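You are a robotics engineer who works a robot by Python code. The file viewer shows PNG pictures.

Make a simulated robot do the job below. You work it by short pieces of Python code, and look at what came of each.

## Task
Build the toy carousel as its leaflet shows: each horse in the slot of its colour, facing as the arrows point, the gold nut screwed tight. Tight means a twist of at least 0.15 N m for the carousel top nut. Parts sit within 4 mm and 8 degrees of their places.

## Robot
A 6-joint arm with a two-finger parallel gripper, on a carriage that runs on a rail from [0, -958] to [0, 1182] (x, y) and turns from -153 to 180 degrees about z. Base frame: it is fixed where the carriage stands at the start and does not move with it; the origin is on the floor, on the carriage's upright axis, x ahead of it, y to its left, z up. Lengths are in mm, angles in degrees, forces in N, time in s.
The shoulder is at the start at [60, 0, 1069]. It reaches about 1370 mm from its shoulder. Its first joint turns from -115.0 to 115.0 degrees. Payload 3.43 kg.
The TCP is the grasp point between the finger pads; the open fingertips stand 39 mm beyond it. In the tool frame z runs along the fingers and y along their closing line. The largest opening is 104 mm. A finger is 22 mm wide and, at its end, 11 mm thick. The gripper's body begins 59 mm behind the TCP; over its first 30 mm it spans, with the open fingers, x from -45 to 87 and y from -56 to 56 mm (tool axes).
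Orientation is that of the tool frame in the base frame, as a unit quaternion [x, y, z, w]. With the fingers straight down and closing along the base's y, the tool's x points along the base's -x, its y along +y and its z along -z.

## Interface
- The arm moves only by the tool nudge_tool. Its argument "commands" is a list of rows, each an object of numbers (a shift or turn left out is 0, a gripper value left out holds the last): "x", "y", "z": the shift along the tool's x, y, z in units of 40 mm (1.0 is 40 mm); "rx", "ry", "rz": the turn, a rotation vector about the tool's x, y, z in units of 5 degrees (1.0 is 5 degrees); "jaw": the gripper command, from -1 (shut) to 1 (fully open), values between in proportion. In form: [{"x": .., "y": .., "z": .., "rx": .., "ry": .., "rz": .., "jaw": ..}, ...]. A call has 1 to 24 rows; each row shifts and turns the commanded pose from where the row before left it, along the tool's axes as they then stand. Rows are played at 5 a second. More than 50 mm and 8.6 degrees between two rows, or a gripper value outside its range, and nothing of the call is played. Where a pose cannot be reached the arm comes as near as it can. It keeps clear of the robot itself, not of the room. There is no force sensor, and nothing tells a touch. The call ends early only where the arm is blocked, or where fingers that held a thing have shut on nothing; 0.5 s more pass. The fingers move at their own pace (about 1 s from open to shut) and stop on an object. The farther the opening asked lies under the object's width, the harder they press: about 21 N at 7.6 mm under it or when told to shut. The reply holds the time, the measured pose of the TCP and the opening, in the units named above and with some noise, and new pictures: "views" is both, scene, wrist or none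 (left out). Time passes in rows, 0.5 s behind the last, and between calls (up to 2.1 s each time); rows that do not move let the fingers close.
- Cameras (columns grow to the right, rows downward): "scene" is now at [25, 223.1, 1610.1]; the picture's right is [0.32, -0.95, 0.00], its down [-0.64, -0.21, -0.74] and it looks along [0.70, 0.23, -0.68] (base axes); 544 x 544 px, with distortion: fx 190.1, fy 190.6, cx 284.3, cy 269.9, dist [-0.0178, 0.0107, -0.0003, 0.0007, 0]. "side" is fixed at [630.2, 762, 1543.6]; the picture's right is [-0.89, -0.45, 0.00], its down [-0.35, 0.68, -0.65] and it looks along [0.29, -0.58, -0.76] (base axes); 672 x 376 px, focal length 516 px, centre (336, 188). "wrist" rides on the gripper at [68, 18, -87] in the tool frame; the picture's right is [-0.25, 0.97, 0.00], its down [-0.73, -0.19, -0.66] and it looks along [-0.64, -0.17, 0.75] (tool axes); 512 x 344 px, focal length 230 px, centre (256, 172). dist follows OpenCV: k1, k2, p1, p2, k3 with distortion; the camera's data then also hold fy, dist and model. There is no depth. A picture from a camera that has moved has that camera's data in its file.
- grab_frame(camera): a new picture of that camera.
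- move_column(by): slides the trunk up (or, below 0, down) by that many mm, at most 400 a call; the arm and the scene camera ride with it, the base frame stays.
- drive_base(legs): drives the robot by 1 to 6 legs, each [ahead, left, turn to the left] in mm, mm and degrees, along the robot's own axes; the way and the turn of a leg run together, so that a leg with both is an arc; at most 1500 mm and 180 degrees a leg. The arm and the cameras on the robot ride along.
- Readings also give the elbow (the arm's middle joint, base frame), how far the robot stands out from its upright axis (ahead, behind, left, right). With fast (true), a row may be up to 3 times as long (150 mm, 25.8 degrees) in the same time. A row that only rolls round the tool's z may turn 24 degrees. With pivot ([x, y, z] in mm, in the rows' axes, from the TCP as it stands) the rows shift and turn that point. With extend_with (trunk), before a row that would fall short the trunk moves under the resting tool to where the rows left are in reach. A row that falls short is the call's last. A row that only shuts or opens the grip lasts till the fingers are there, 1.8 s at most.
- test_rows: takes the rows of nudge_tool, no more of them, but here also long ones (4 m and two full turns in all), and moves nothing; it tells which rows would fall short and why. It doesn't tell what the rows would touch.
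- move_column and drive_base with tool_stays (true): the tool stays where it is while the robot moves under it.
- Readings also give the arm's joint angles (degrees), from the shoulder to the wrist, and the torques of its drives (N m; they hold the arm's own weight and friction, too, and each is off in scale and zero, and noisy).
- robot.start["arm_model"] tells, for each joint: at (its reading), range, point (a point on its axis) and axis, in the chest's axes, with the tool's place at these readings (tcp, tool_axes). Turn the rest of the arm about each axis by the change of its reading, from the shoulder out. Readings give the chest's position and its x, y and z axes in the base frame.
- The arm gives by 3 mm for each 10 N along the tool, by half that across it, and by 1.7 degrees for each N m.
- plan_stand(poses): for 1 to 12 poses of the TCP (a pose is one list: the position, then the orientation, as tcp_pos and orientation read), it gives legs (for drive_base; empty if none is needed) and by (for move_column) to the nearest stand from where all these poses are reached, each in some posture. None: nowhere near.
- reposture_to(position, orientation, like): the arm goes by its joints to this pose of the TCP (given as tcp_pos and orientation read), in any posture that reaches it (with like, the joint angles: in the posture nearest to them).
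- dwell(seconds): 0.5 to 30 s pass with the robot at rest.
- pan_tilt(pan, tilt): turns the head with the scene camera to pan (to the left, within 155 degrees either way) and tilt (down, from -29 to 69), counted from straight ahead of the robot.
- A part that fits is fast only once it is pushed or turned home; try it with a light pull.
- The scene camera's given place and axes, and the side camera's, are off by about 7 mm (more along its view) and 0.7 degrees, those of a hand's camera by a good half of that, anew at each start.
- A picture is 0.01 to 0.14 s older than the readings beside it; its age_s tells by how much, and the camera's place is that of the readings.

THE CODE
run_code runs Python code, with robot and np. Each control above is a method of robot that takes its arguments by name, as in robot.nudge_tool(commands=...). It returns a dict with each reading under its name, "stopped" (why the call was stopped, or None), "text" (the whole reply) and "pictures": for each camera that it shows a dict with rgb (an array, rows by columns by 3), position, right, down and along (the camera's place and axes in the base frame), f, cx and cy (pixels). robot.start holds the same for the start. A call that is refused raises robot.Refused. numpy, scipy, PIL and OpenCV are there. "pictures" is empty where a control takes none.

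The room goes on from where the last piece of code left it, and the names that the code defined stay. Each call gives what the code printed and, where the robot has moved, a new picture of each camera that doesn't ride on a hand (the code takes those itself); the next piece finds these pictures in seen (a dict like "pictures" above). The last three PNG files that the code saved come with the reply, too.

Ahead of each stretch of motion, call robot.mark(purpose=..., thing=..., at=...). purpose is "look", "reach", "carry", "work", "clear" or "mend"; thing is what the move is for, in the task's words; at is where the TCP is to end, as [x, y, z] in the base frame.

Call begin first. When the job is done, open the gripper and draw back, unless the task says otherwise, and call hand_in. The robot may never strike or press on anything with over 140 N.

Request:
begin()

```text
The code runs in /workdir/runs/start0.
time_s: 0.0
tcp_pos: [701.4, -206.9, 1107.4]
orientation: [-0.001, 1.0, 0.0, 0.0]
finger_gap: 104.1
joint angles: [17.8, 27.5, 0.0, 115.3, 0.0, 37.2, -17.8]
joint torques: [-5.22, -34.85, -1.82, -10.21, -0.53, -0.4, -0.65]
elbow: [400.4, -112.1, 1659.2]
trunk travel left (down, up): [-684.0, 306.0]
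robot x, y, heading: [0.8, -4.2, 0.2]
stands out: [773.0, 293.0, 1412.0, 1188.0]
chest position: [1.2, -0.7, 1068.9]
chest axes: [[1.0, 0.0, 0.0], [0.0, 1.0, 0.0], [0.0, 0.0, 1.0]]
head pan, tilt: [18.5, 42.5]
at 0 s; pictures: scene, side
```

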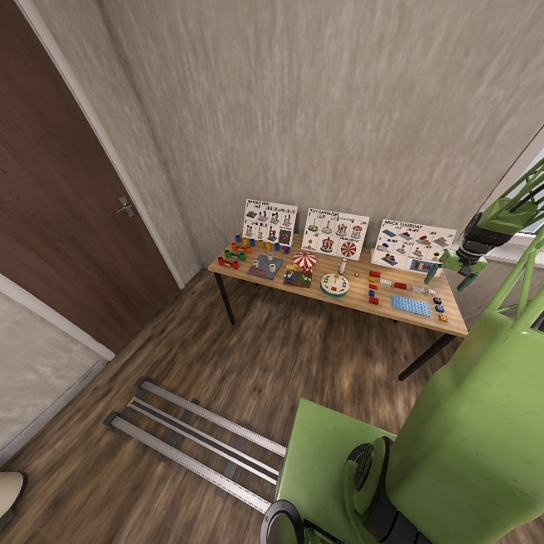

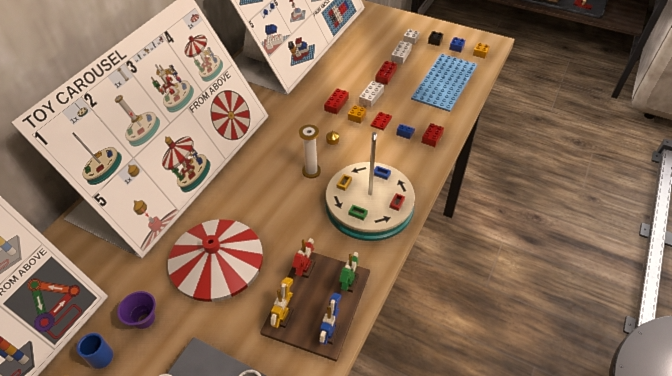

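```python
from PIL import Image
import cv2
s=robot.start
print(s.keys())
print(s['arm_model'])
for k,p in s['pictures'].items():
    print(k,{a:b for a,b in p.items() if a!='rgb'})
def up(rgb,box,k,name):
    im=Image.fromarray(rgb).crop(box)
    im=im.resize((im.width*k,im.height*k),Image.LANCZOS); im.save(name)
side=s['pictures']['side']['rgb']
up(side,(0,0,290,270),4,'a.png')
up(side,(150,100,440,376),4,'b.png')
up(s['pictures']['scene']['rgb'],(200,180,480,350),4,'c.png')
```

```text
dict_keys(['stopped', 'text', 'time_s', 'tcp_pos', 'orientation', 'finger_gap', 'joint angles', 'joint torques', 'elbow', 'trunk travel left (down, up)', 'robot x, y, heading', 'stands out', 'chest position', 'chest axes', 'head pan, tilt', 'pictures', 'arm_model'])
{'at': [17.84, 27.47, 0.0, 115.28, -0.01, 37.24, -17.83], 'range': [[-112.0, 112.0], [-18.0, 155.0], [0.0, 0.0], [2.0, 147.0], [-164.0, 164.0], [-115.0, 115.0], [-172.0, 172.0]], 'point': [[60.0, 0.0, -100.0], [60.0, 0.0, 0.0], [150.9, -29.3, 183.7], [402.2, -110.1, 590.8], [522.2, -148.8, 501.7], [702.4, -206.8, 252.7], [702.4, -206.8, 182.7]], 'axis': [[0.0, 0.0, -1.0], [0.3064, 0.9519, 0.0], [0.0, 0.0, 0.0], [0.3064, 0.9519, 0.0], [0.5762, -0.1854, -0.796], [0.3063, 0.9519, -0.0001], [0.0, -0.0001, -1.0]], 'slides': [False, False, False, False, False, False, False], 'tcp': [702.4, -206.8, 38.2], 'tool_axes': [[-1.0, 0.0, 0.0], [0.0, 1.0, -0.0001], [0.0, -0.0001, -1.0]]}
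scene {'position': array([  25. ,  223.1, 1610.1]), 'right': array([ 0.318 , -0.9481,  0.    ]), 'down': array([-0.6401, -0.2147, -0.7376]), 'along': array([ 0.6994,  0.2346, -0.6752]), 'f': 190.1, 'cx': 284.3, 'cy': 269.9, 'fy': 190.6, 'dist': array([-0.0178,  0.0107, -0.0003,  0.0007,  0.    ]), 'model': 'radial', 'age_s': 0.083}
wrist {'position': array([ 635.2, -190.5, 1194.6]), 'right': array([2.517e-01, 9.678e-01, 3.000e-04]), 'down': array([ 0.7302, -0.1901,  0.6563]), 'along': array([ 0.6352, -0.165 , -0.7545]), 'f': 229.9, 'cx': 256.0, 'cy': 172.0, 'age_s': 0.074}
side {'position': array([ 630.2,  762. , 1543.6]), 'right': array([-0.8905, -0.4549,  0.    ]), 'down': array([-0.3467,  0.6788, -0.6474]), 'along': array([ 0.2945, -0.5765, -0.7622]), 'f': 516.5, 'cx': 336.0, 'cy': 188.0, 'age_s': 0.084}
at 0 s; pictures: a.png, b.png, c.png
```

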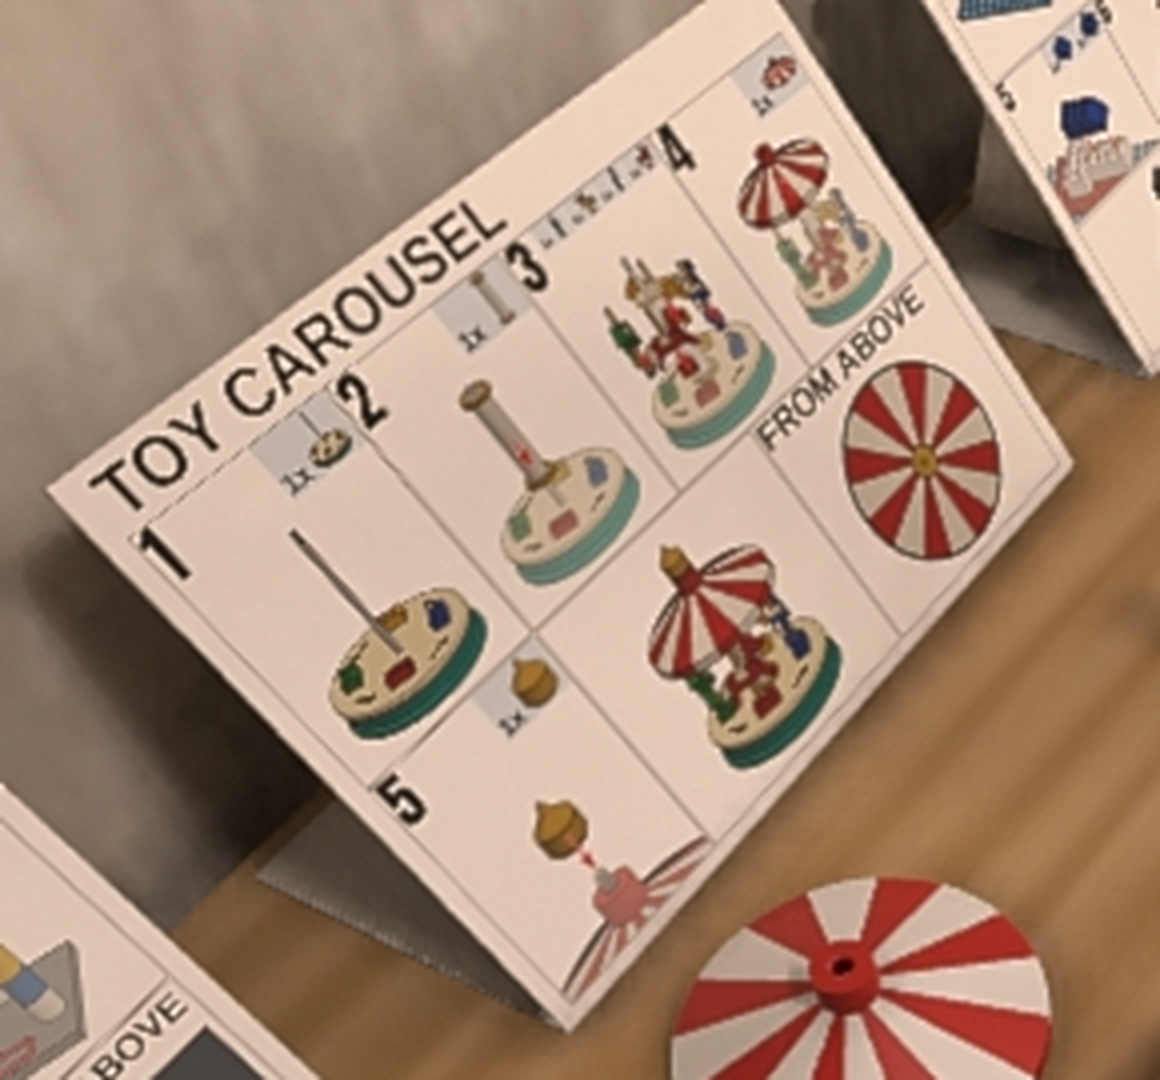

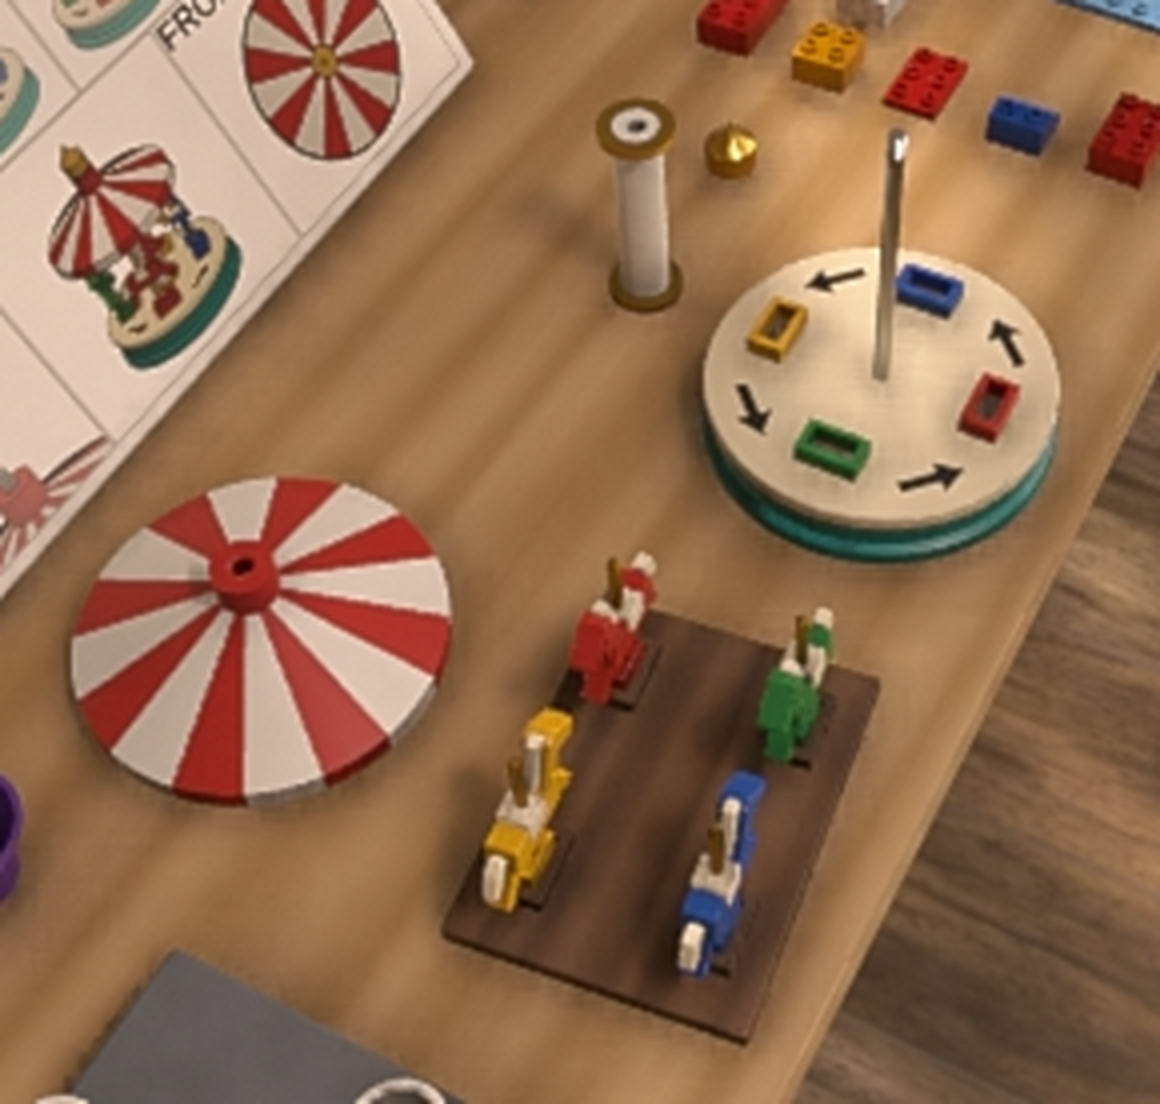

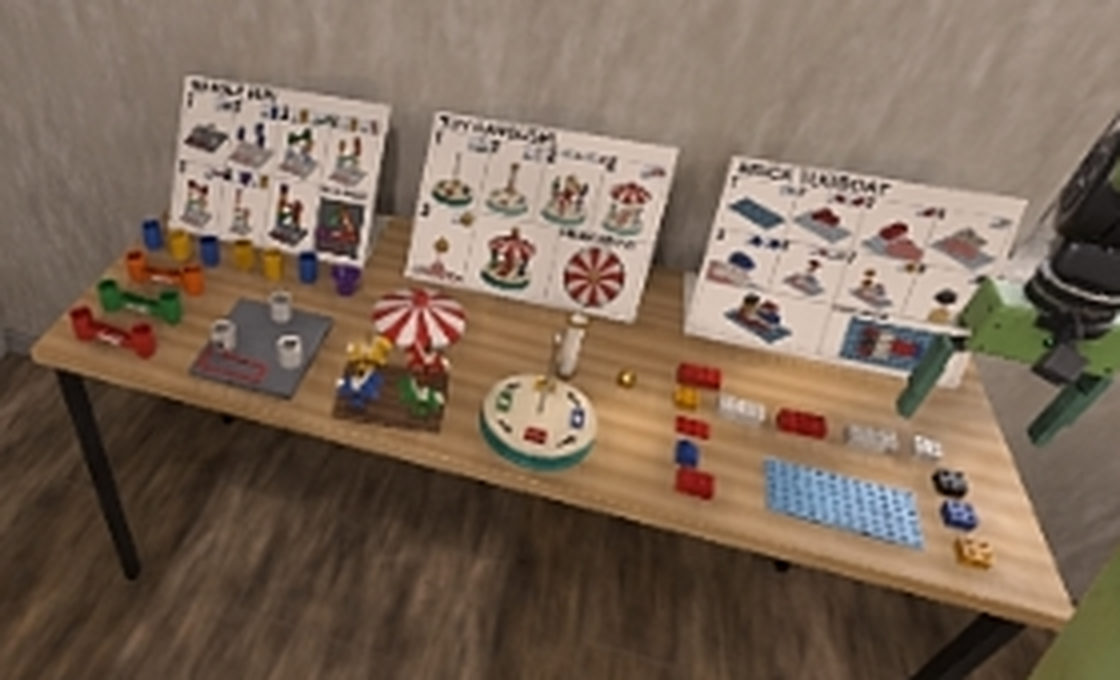

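```python
from scipy.spatial.transform import Rotation as Rot
from scipy.optimize import least_squares
np.set_printoptions(precision=2,suppress=True,linewidth=150)
def ray(p,u,v):
    fy=p.get('fy',p['f'])
    x=(u-p['cx'])/p['f']; y=(v-p['cy'])/fy
    if 'dist' in p:
        K=np.array([[p['f'],0,p['cx']],[0,fy,p['cy']],[0,0,1.]])
        x,y=cv2.undistortPoints(np.array([[[u,v]]],float),K,np.array(p['dist'],float))[0,0]
    d=x*np.array(p['right'])+y*np.array(p['down'])+np.array(p['along'])
    return np.array(p['position'],float),d/np.linalg.norm(d)
def proj(p,P):
    P=np.atleast_2d(np.array(P,float))-p['position']
    c=np.stack([P@p['right'],P@p['down'],P@p['along']],1)
    x=c[:,0]/c[:,2]; y=c[:,1]/c[:,2]
    if 'dist' in p:
        k1,k2,p1,p2,k3=p['dist']; r2=x*x+y*y; g=1+k1*r2+k2*r2**2+k3*r2**3
        x,y=x*g+2*p1*x*y+p2*(r2+2*x*x), y*g+p1*(r2+2*y*y)+2*p2*x*y
    return np.stack([x*p['f']+p['cx'],y*p.get('fy',p['f'])+p['cy']],1)
def tri(obs):
    A=np.zeros((3,3));b=np.zeros(3);R=[]
    for p,u,v in obs:
        o,d=ray(p,u,v);M=np.eye(3)-np.outer(d,d);A+=M;b+=M@o;R.append((o,M))
    X=np.linalg.solve(A,b)
    return X,[round(float(np.linalg.norm(M@(X-o))),1) for o,M in R]
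def onz(p,u,v,z):
    o,d=ray(p,u,v);return o+d*(z-o[2])/d[2]
def grab(cam,n=1):
    ps=[robot.grab_frame(camera=cam) for i in range(n)]
    p=dict(ps[-1]['pictures'][cam]); p['rgb']=np.mean([q['pictures'][cam]['rgb'] for q in ps],0).round().astype(np.uint8)
    p['reads']=ps
    return p
S0=grab('side',4);C0=grab('scene',4);W0=grab('wrist',1)
print(W0['reads'][0]['text'])
sb=lambda x,y:(150+x/4,100+y/4)
sc=lambda x,y:(200+x/4,180+y/4)
for n,a,b in [('red slot',(990,405),(535,435)),('green',(832,445),(505,400)),('blue',(930,285),(578,417)),('nut',(731,148),(626,377)),('coltop',(636,126),(578,320)),('canopy',(241,566),(420,298)),('rackcorner',(747,1035),(333,417)),('rack2',(879,682),(441,430)),('bluebrick',(1022,118),(687,450))]:
    print(n,*tri([(S0,*sb(*a)),(C0,*sc(*b))]))
up(W0['rgb'],(0,0,512,344),2,'a.png')
up(S0['rgb'],(250,225,385,365),8,'b.png')
up(S0['rgb'],(290,115,425,250),8,'c.png')
```

```text
taken
red slot [797.91 185.74 808.5 ] [2.5, 2.5]
green [853.1  237.85 807.77] [1.5, 1.5]
blue [851.66 131.54 809.64] [2.5, 2.5]
nut [993.47  64.74 780.81] [2.3, 2.3]
coltop [994.61 157.83 873.06] [3.5, 3.5]
canopy [1047.63  414.98  811.5 ] [2.5, 2.5]
rackcorner [772.57 481.22 768.17] [0.7, 0.7]
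rack2 [791.43 319.45 775.64] [1.0, 1.0]
bluebrick [865.44 -26.88 780.22] [2.5, 2.5]
at 0 s; pictures: a.png, b.png, c.png
```

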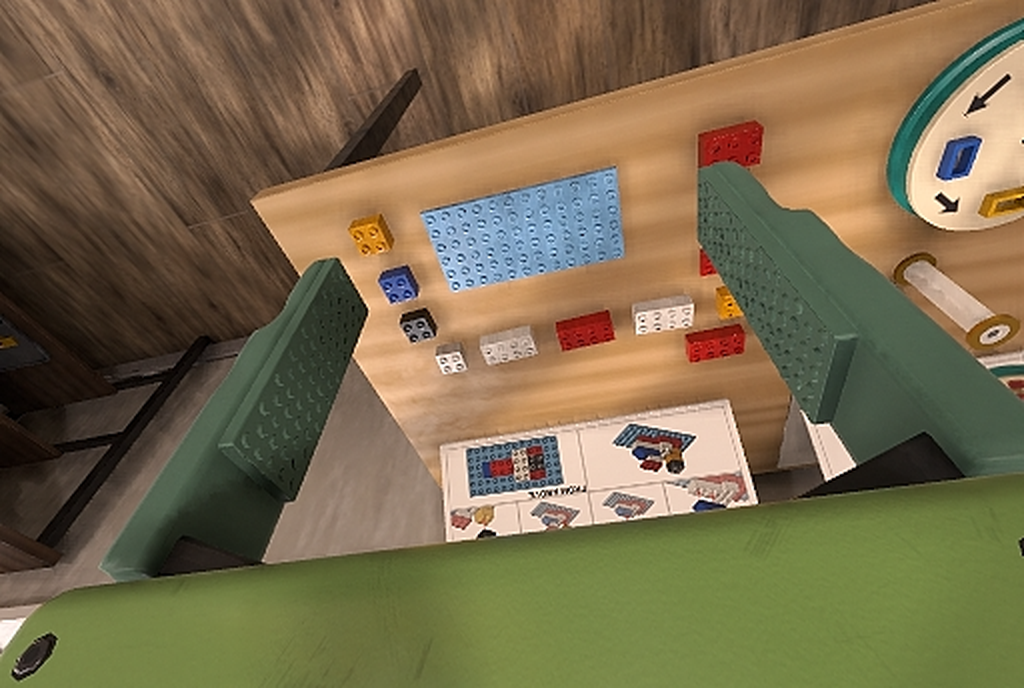

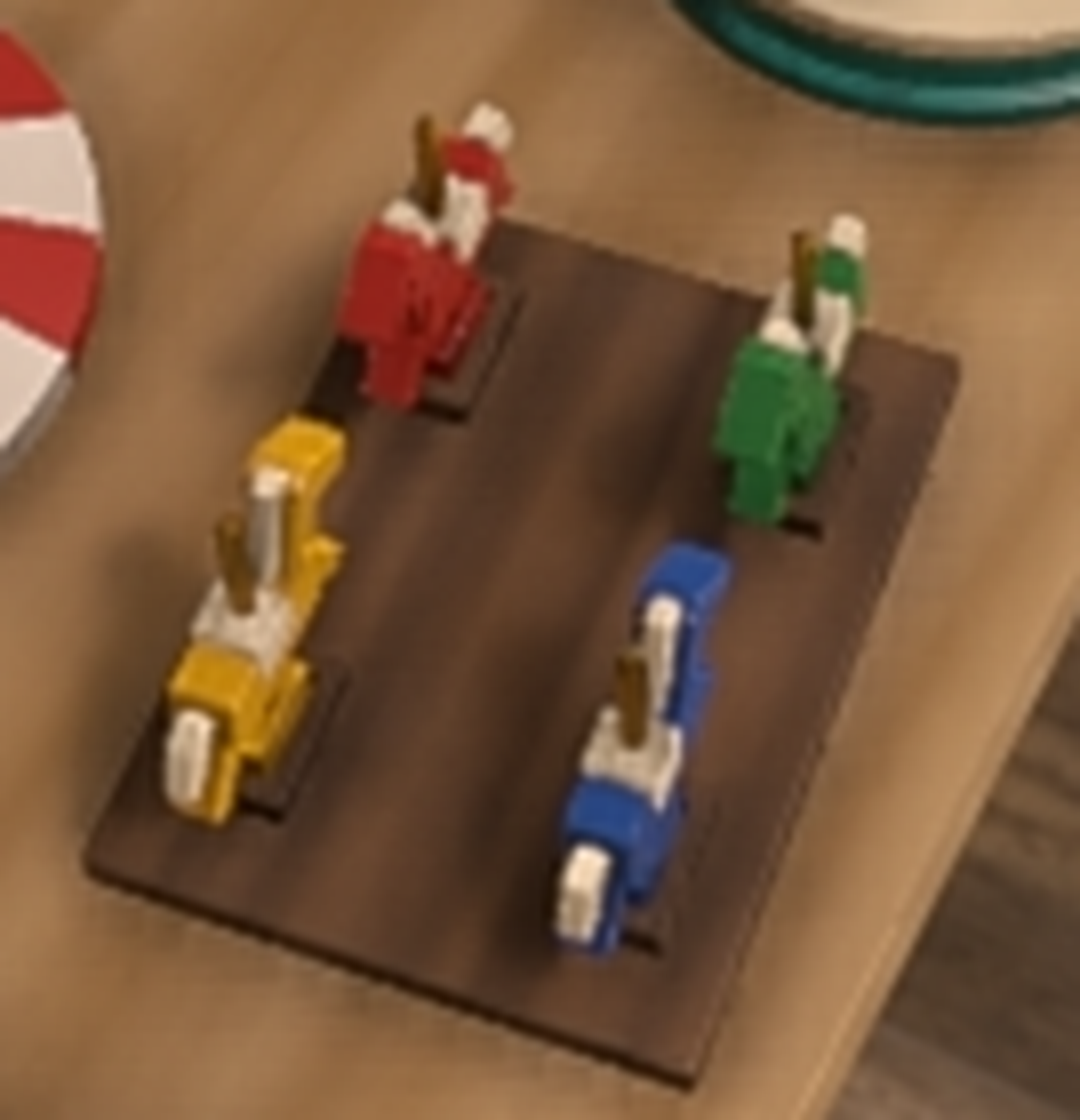

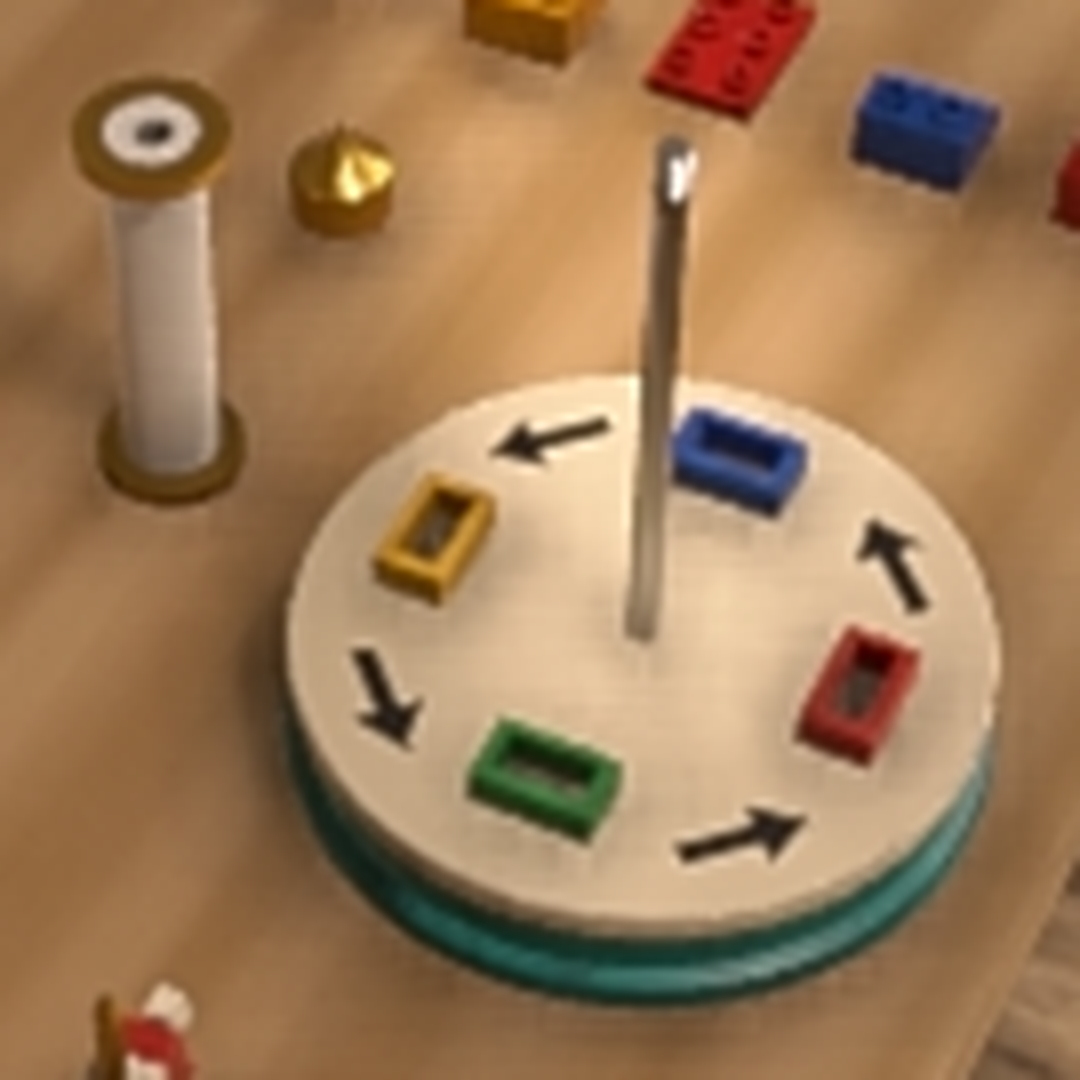

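```python
Ws=[robot.grab_frame(camera='wrist') for i in range(5)]
print(Ws[0].keys())
for w in Ws:
    p=w['pictures']['wrist'];print(p['position'],p['right']*100,p['along']*100,p['age_s'],np.abs(p['rgb'].astype(int)-Ws[0]['pictures']['wrist']['rgb']).mean())
s8=lambda x,y:(290+x/8-.5,115+y/8-.5)
def zalong(p,u,v,xy):
    o,d=ray(p,u,v); t=((np.array(xy)-o[:2])@d[:2])/(d[:2]@d[:2]); return o+t*d
c=onz(S0,*s8(641,632),800);print('rod foot',c, 'top',zalong(S0,*s8(678,150),c[:2]))
c=onz(S0,*s8(171,443),768);print('col foot',c, 'top',zalong(S0,*s8(153,131),c[:2]))
print('flange',np.linalg.norm(onz(S0,*s8(73,131),872)-onz(S0,*s8(233,131),872)))
print('shaft',np.linalg.norm(onz(S0,*s8(102,131),872)-onz(S0,*s8(202,131),872)))
print('nut',np.linalg.norm(onz(S0,*s8(288,185),778)-onz(S0,*s8(395,185),778)))
print('rod',np.linalg.norm(onz(S0,*s8(625,620),803)-onz(S0,*s8(657,620),803)))
for n,pts in dict(y=[(432,472),(496,487),(441,580),(375,560)],g=[(503,720),(623,765),(593,815),(468,770)],r=[(852,626),(920,648),(868,738),(797,715)],b=[(698,408),(808,445),(780,490),(670,450)]).items():
    P=np.array([onz(S0,*s8(*q),808) for q in pts]);print(n,P.mean(0),P[:,:2].ravel())
up(C0['rgb'],(410,170,544,310),7,'a.png')
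up(C0['rgb'],(275,240,370,305),10,'b.png')
# rectified leaflet
src=np.float32([[48/4,487/4],[750/4,-30/4],[1075/4,463/4],[568/4,1033/4]])-.5
H=cv2.getPerspectiveTransform(src,np.float32([[0,0],[1400,0],[1400,1000],[0,1000]]))
Image.fromarray(cv2.warpPerspective(S0['rgb'],H,(1400,1000),flags=cv2.INTER_LANCZOS4)).save('c.png')
```

```text
dict_keys(['stopped', 'text', 'taken', 'pictures'])
[ 635.2 -190.5 1194.6] [25.17 96.78  0.03] [ 63.52 -16.5  -75.45] 0.074 0.0
[ 635.2 -190.5 1194.6] [25.17 96.78  0.03] [ 63.52 -16.5  -75.45] 0.074 1.4693575127180232
[ 635.2 -190.5 1194.6] [25.17 96.78  0.03] [ 63.52 -16.5  -75.45] 0.074 0.8530614098837209
[ 635.2 -190.5 1194.6] [25.17 96.78  0.03] [ 63.52 -16.5  -75.45] 0.074 0.9947916666666666
[ 635.2 -190.5 1194.6] [25.17 96.78  0.03] [ 63.52 -16.5  -75.45] 0.074 3.966094734132752
rod foot [855.32 182.97 800.  ] top [855.39 182.99 954.89]
col foot [997.28 155.57 768.  ] top [997.44 155.67 876.26]
flange 37.65554599778806
shaft 23.5347162486175
nut 28.359309369851218
rod 7.4755052397586566
y [909.89 181.09 808.  ] [918.2  166.66 902.46 164.02 901.16 196.09 917.72 197.61]
g [855.3  234.92 808.  ] [869.98 227.14 840.24 226.5  840.27 242.37 870.72 243.67]
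r [802.19 179.8  808.  ] [810.1  165.31 793.57 164.28 794.06 194.21 811.02 195.39]
b [855.95 126.17 808.  ] [870.07 118.64 841.53 117.68 841.76 134.08 870.43 134.27]
at 0 s; pictures: a.png, b.png, c.png
```

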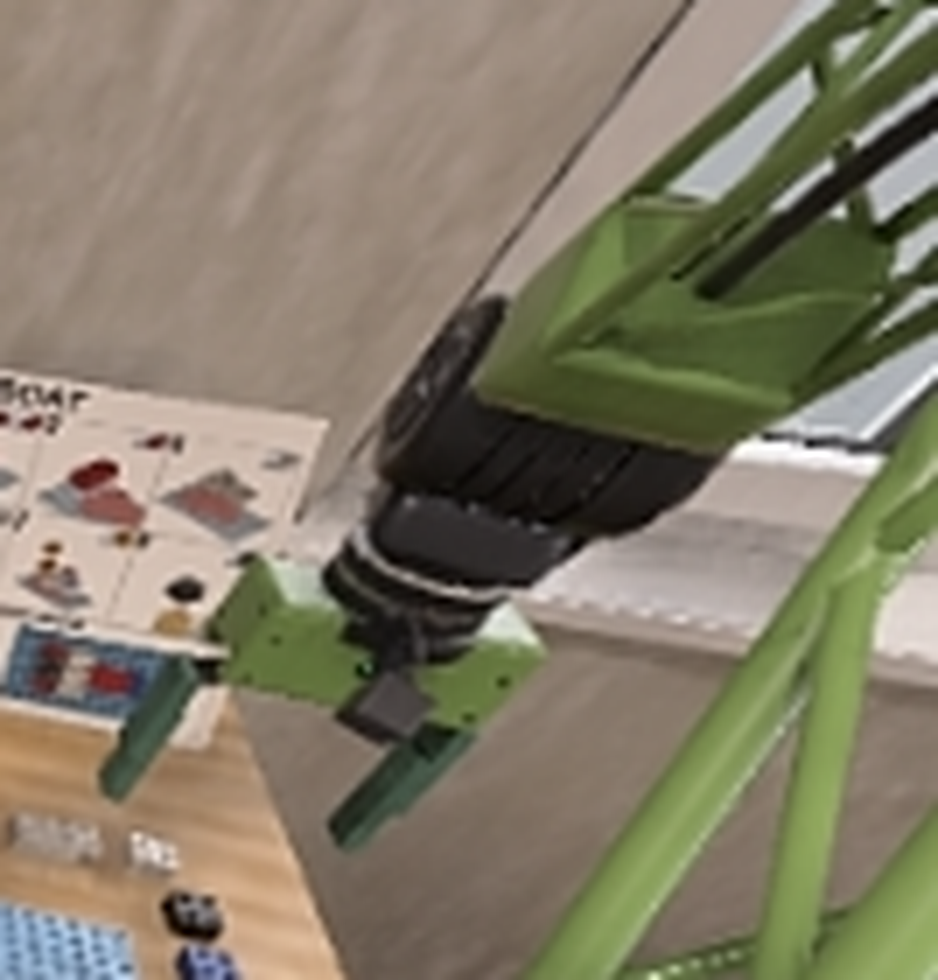

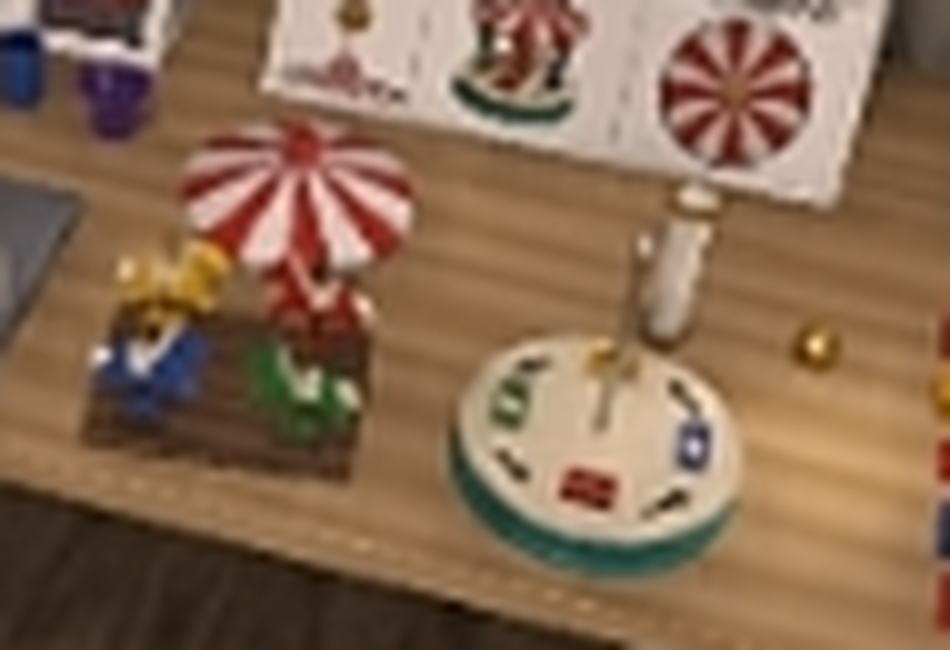

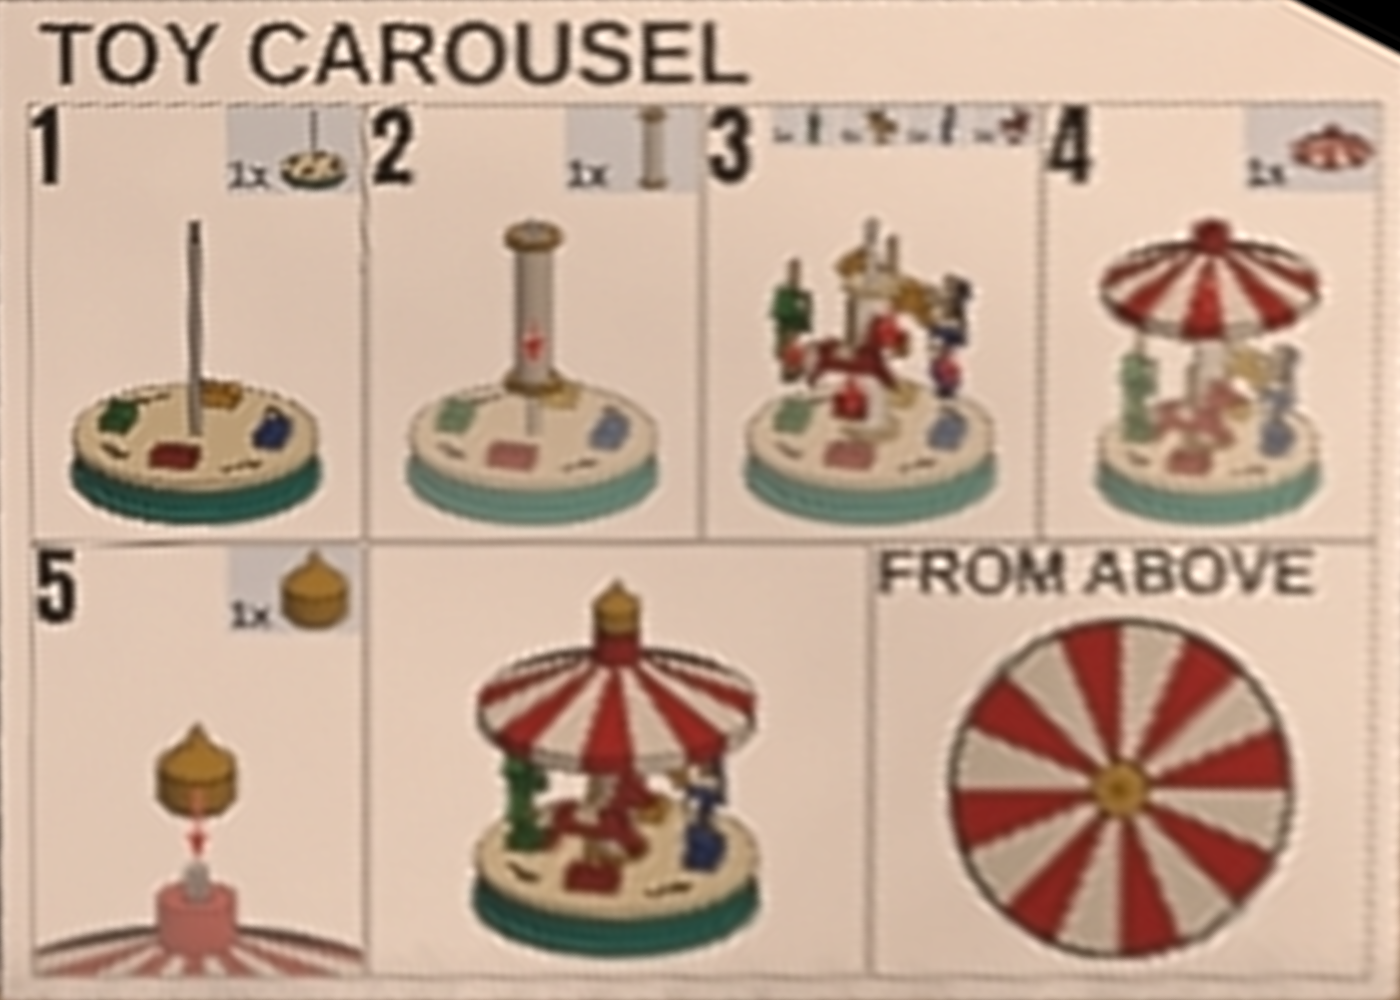

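```python
R0=np.diag([-1.,1,-1])
def ori(yaw,tilt=0):
    # tilt>0: hand leans to the camera's side
    return Rot.from_euler('z',yaw,degrees=True).as_matrix()@R0@Rot.from_euler('y',-tilt,degrees=True).as_matrix()
cmd=dict(p=np.array([702.4,-206.8,1107.2]),yaw=0.,tilt=0.,gap=104.)
LOG=[];V=[]
def jaw(g): return float(np.clip(g/52-1,-1,1))
def plan(wps,v=40,w=7.5,ease=True,smooth=0,nmin=1):
    # wps: list of (pos,yaw,tilt,gap)
    st=[np.r_[cmd['p'],cmd['yaw'],cmd['tilt'],cmd['gap']]]+[np.r_[np.array(a,float),b,c,d] for a,b,c,d in wps]
    st=np.array(st);d=np.diff(st,axis=0)
    vv=np.broadcast_to(v,len(d))
    L=np.maximum(np.maximum(np.linalg.norm(d[:,:3],axis=1)/vv,np.hypot(d[:,3],d[:,4])/w),1e-3)
    T=np.r_[0,np.cumsum(L)]
    n=max(nmin,int(np.ceil(T[-1]+(1 if ease and T[-1]>1 else 0))))
    wt=np.ones(n)
    if ease and n>2: wt[0]=wt[-1]=.5
    ts=np.cumsum(wt)/wt.sum()*T[-1]
    f=lambda t:np.array([np.interp(t,T,st[:,k]) for k in range(6)]).T
    out=[]
    for t in ts:
        h=min(smooth,t,T[-1]-t)
        out.append(f(np.linspace(t-h,t+h,11)).mean(0))
    return np.array([st[0]]+out)
def rows_of(S):
    rows=[]
    for a,b in zip(S[:-1],S[1:]):
        Ra,Rb=ori(a[3],a[4]),ori(b[3],b[4])
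        d=Ra.T@(b[:3]-a[:3])/40; r=Rot.from_matrix(Ra.T@Rb).as_rotvec(degrees=True)/5
        rows.append(dict(x=float(d[0]),y=float(d[1]),z=float(d[2]),rx=float(r[0]),ry=float(r[1]),rz=float(r[2]),jaw=jaw(b[5])))
    return rows
def report(r):
    Rm=Rot.from_quat(r['orientation']).as_matrix()
    e=Rot.from_matrix(Rm@ori(cmd['yaw'],cmd['tilt']).T).as_rotvec(degrees=True)
    print('t',r['time_s'],'tcp',r['tcp_pos'],'err',np.array(r['tcp_pos'])-cmd['p'],'rot',e,'gap',r['finger_gap'],'stop',r['stopped']);print('   q',r['joint angles'],'tau',r['joint torques'],'chest',r['chest position'])
def play(S,quiet=False):
    global last
    rows=rows_of(S)
    for i in range(0,len(rows),24):
        r=robot.nudge_tool(commands=rows[i:i+24]);last=r
        e=S[min(i+24,len(rows))]
        cmd.update(p=e[:3].copy(),yaw=e[3],tilt=e[4],gap=e[5])
        LOG.append((dict(cmd),r))
        if r['stopped'] or np.linalg.norm(np.array(r['tcp_pos'])-cmd['p'])>12:
            print(r['text']);report(r);raise RuntimeError('stopped')
    if not quiet: report(r)
    return r
def go(wps,**k): return play(plan(wps,**k))
def snap(n=4):
    p=grab('wrist',n);p.pop('reads');p['cmd']=dict(cmd);p['r']=last;V.append(p);print('view',len(V)-1);return p
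last=robot.start; snap()
print('leaflet',onz(S0,1075/4,463/4,765),onz(S0,568/4,1033/4,765))
S=plan([((790,30,1085),35,0,90),((997,156,965),90,0,62)])
print(robot.test_rows(commands=rows_of(S))['text'])
robot.mark(purpose='reach',thing='carousel column',at=[997,156,900])
r=go([((800,40,1075),38,0,85)]);print(r['text'])
p=snap();up(p['rgb'],(0,0,512,344),3,'a.png')
```

```text
view 0
leaflet [1162.23   52.28  765.  ] [1162.99  475.09  765.  ]
every row is in reach
t 2.1 tcp [799.2, 39.2, 1074.7] err [-0.8 -0.8 -0.3] rot [ 0.04 -0.11  0.07] gap 86.4 stop None
   q [-3.0, 33.3, 0.0, 108.2, 0.1, 38.5, -35.1] tau [-4.62, -39.31, -1.26, -10.79, -0.61, -0.29, -0.54] chest [1.1, -0.8, 1068.9]
time_s: 2.1
tcp_pos: [799.2, 39.2, 1074.7]
orientation: [-0.326, 0.945, 0.0, 0.001]
finger_gap: 86.4
joint angles: [-3.0, 33.3, 0.0, 108.2, 0.1, 38.5, -35.1]
joint torques: [-4.62, -39.31, -1.26, -10.79, -0.61, -0.29, -0.54]
elbow: [476.9, 23.9, 1620.0]
joints allow a turn about the tool's z of: [200.0, -130.0]
trunk travel left (down, up): [-684.0, 306.0]
robot x, y, heading: [0.8, -4.2, 0.2]
stands out: [861.0, 294.0, 1412.0, 1188.0]
chest position: [1.1, -0.8, 1068.9]
chest axes: [[1.0, -0.0001, 0.0001], [0.0001, 1.0, 0.0001], [-0.0001, -0.0001, 1.0]]
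head pan, tilt: [18.5, 42.5]
view 1
at 2 s; pictures: scene, side, a.png
```

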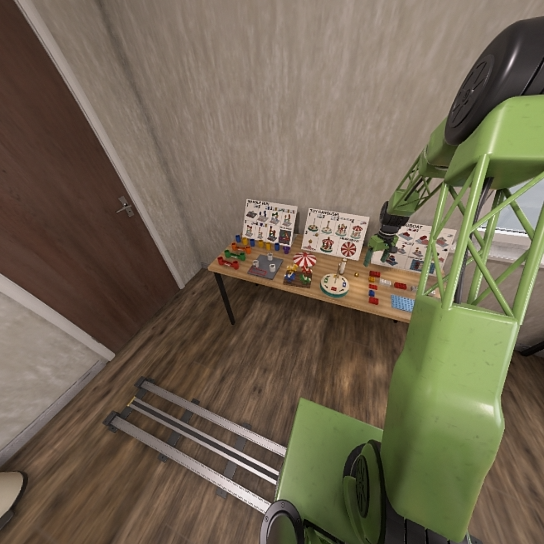

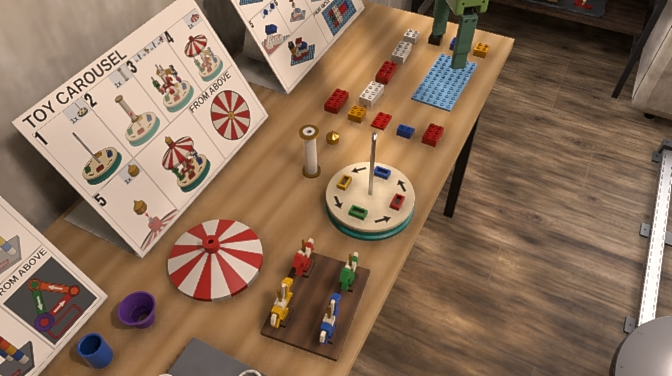

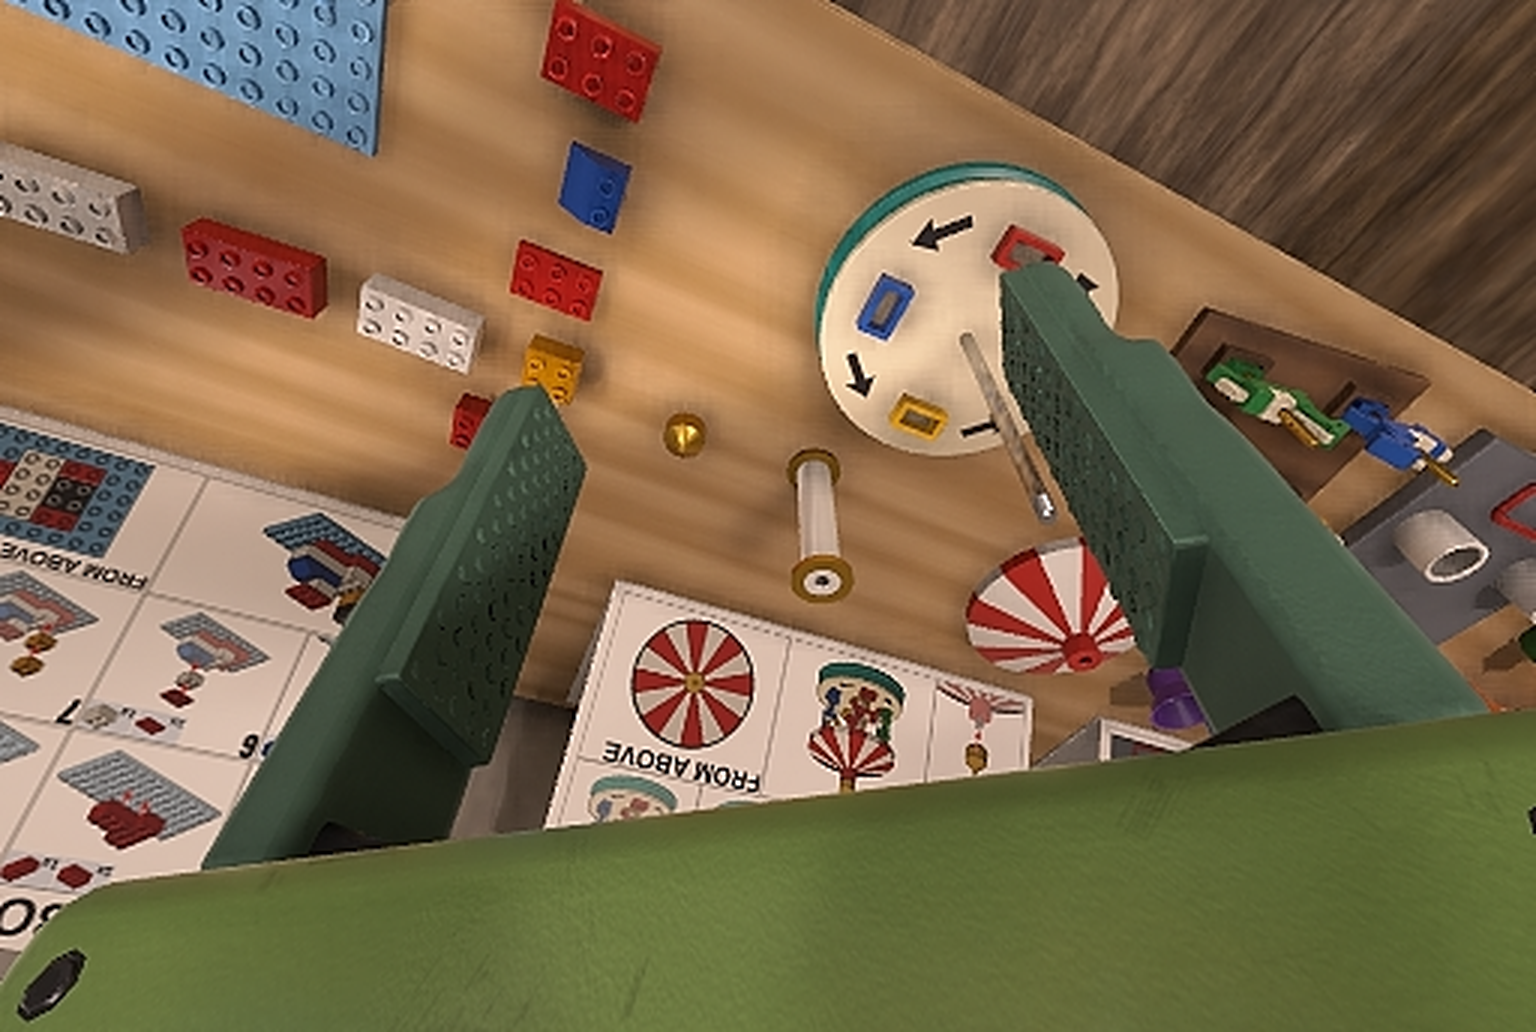

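```python
w3=lambda x,y:(x/3-.5,y/3-.5)
print('col top',tri([(V[1],*w3(822,580)),(S0,*s8(153,131))]))
print('rod top',tri([(V[1],*w3(1047,510)),(S0,*s8(678,150))]))
print('rod foot',tri([(V[1],*w3(966,340)),(S0,*s8(641,632))]))
go([((915,95,1030),68,0,74)]);p=snap();up(p['rgb'],(0,0,512,344),3,'a.png')
go([((997,156,955),90,0,62)]);p=snap();up(p['rgb'],(0,0,512,344),3,'b.png')
```

```text
col top (array([995.66, 157.56, 877.54]), [1.0, 1.0])
rod top (array([854.82, 182.27, 953.62]), [1.0, 1.0])
rod foot (array([855.44, 184.48, 802.2 ]), [0.8, 0.8])
t 3.6 tcp [915.8, 95.1, 1029.9] err [ 0.8  0.1 -0.1] rot [ 0.16 -0.03  0.14] gap 74.7 stop None
   q [-6.3, 43.1, 0.0, 92.5, 0.3, 44.3, -62.0] tau [-6.81, -46.83, -1.11, -10.5, -0.47, -0.24, -0.67] chest [1.0, -0.8, 1068.9]
view 2
t 5.1 tcp [996.9, 156.6, 954.8] err [-0.1  0.6 -0.2] rot [-0.16 -0.16  0.16] gap 63.7 stop None
   q [-9.6, 53.1, 0.0, 79.4, -0.2, 47.5, -80.4] tau [-3.97, -51.59, -1.13, -10.71, -0.51, -0.53, -0.66] chest [0.9, -0.8, 1068.9]
view 3
at 5 s; pictures: scene, side, a.png, b.png
```

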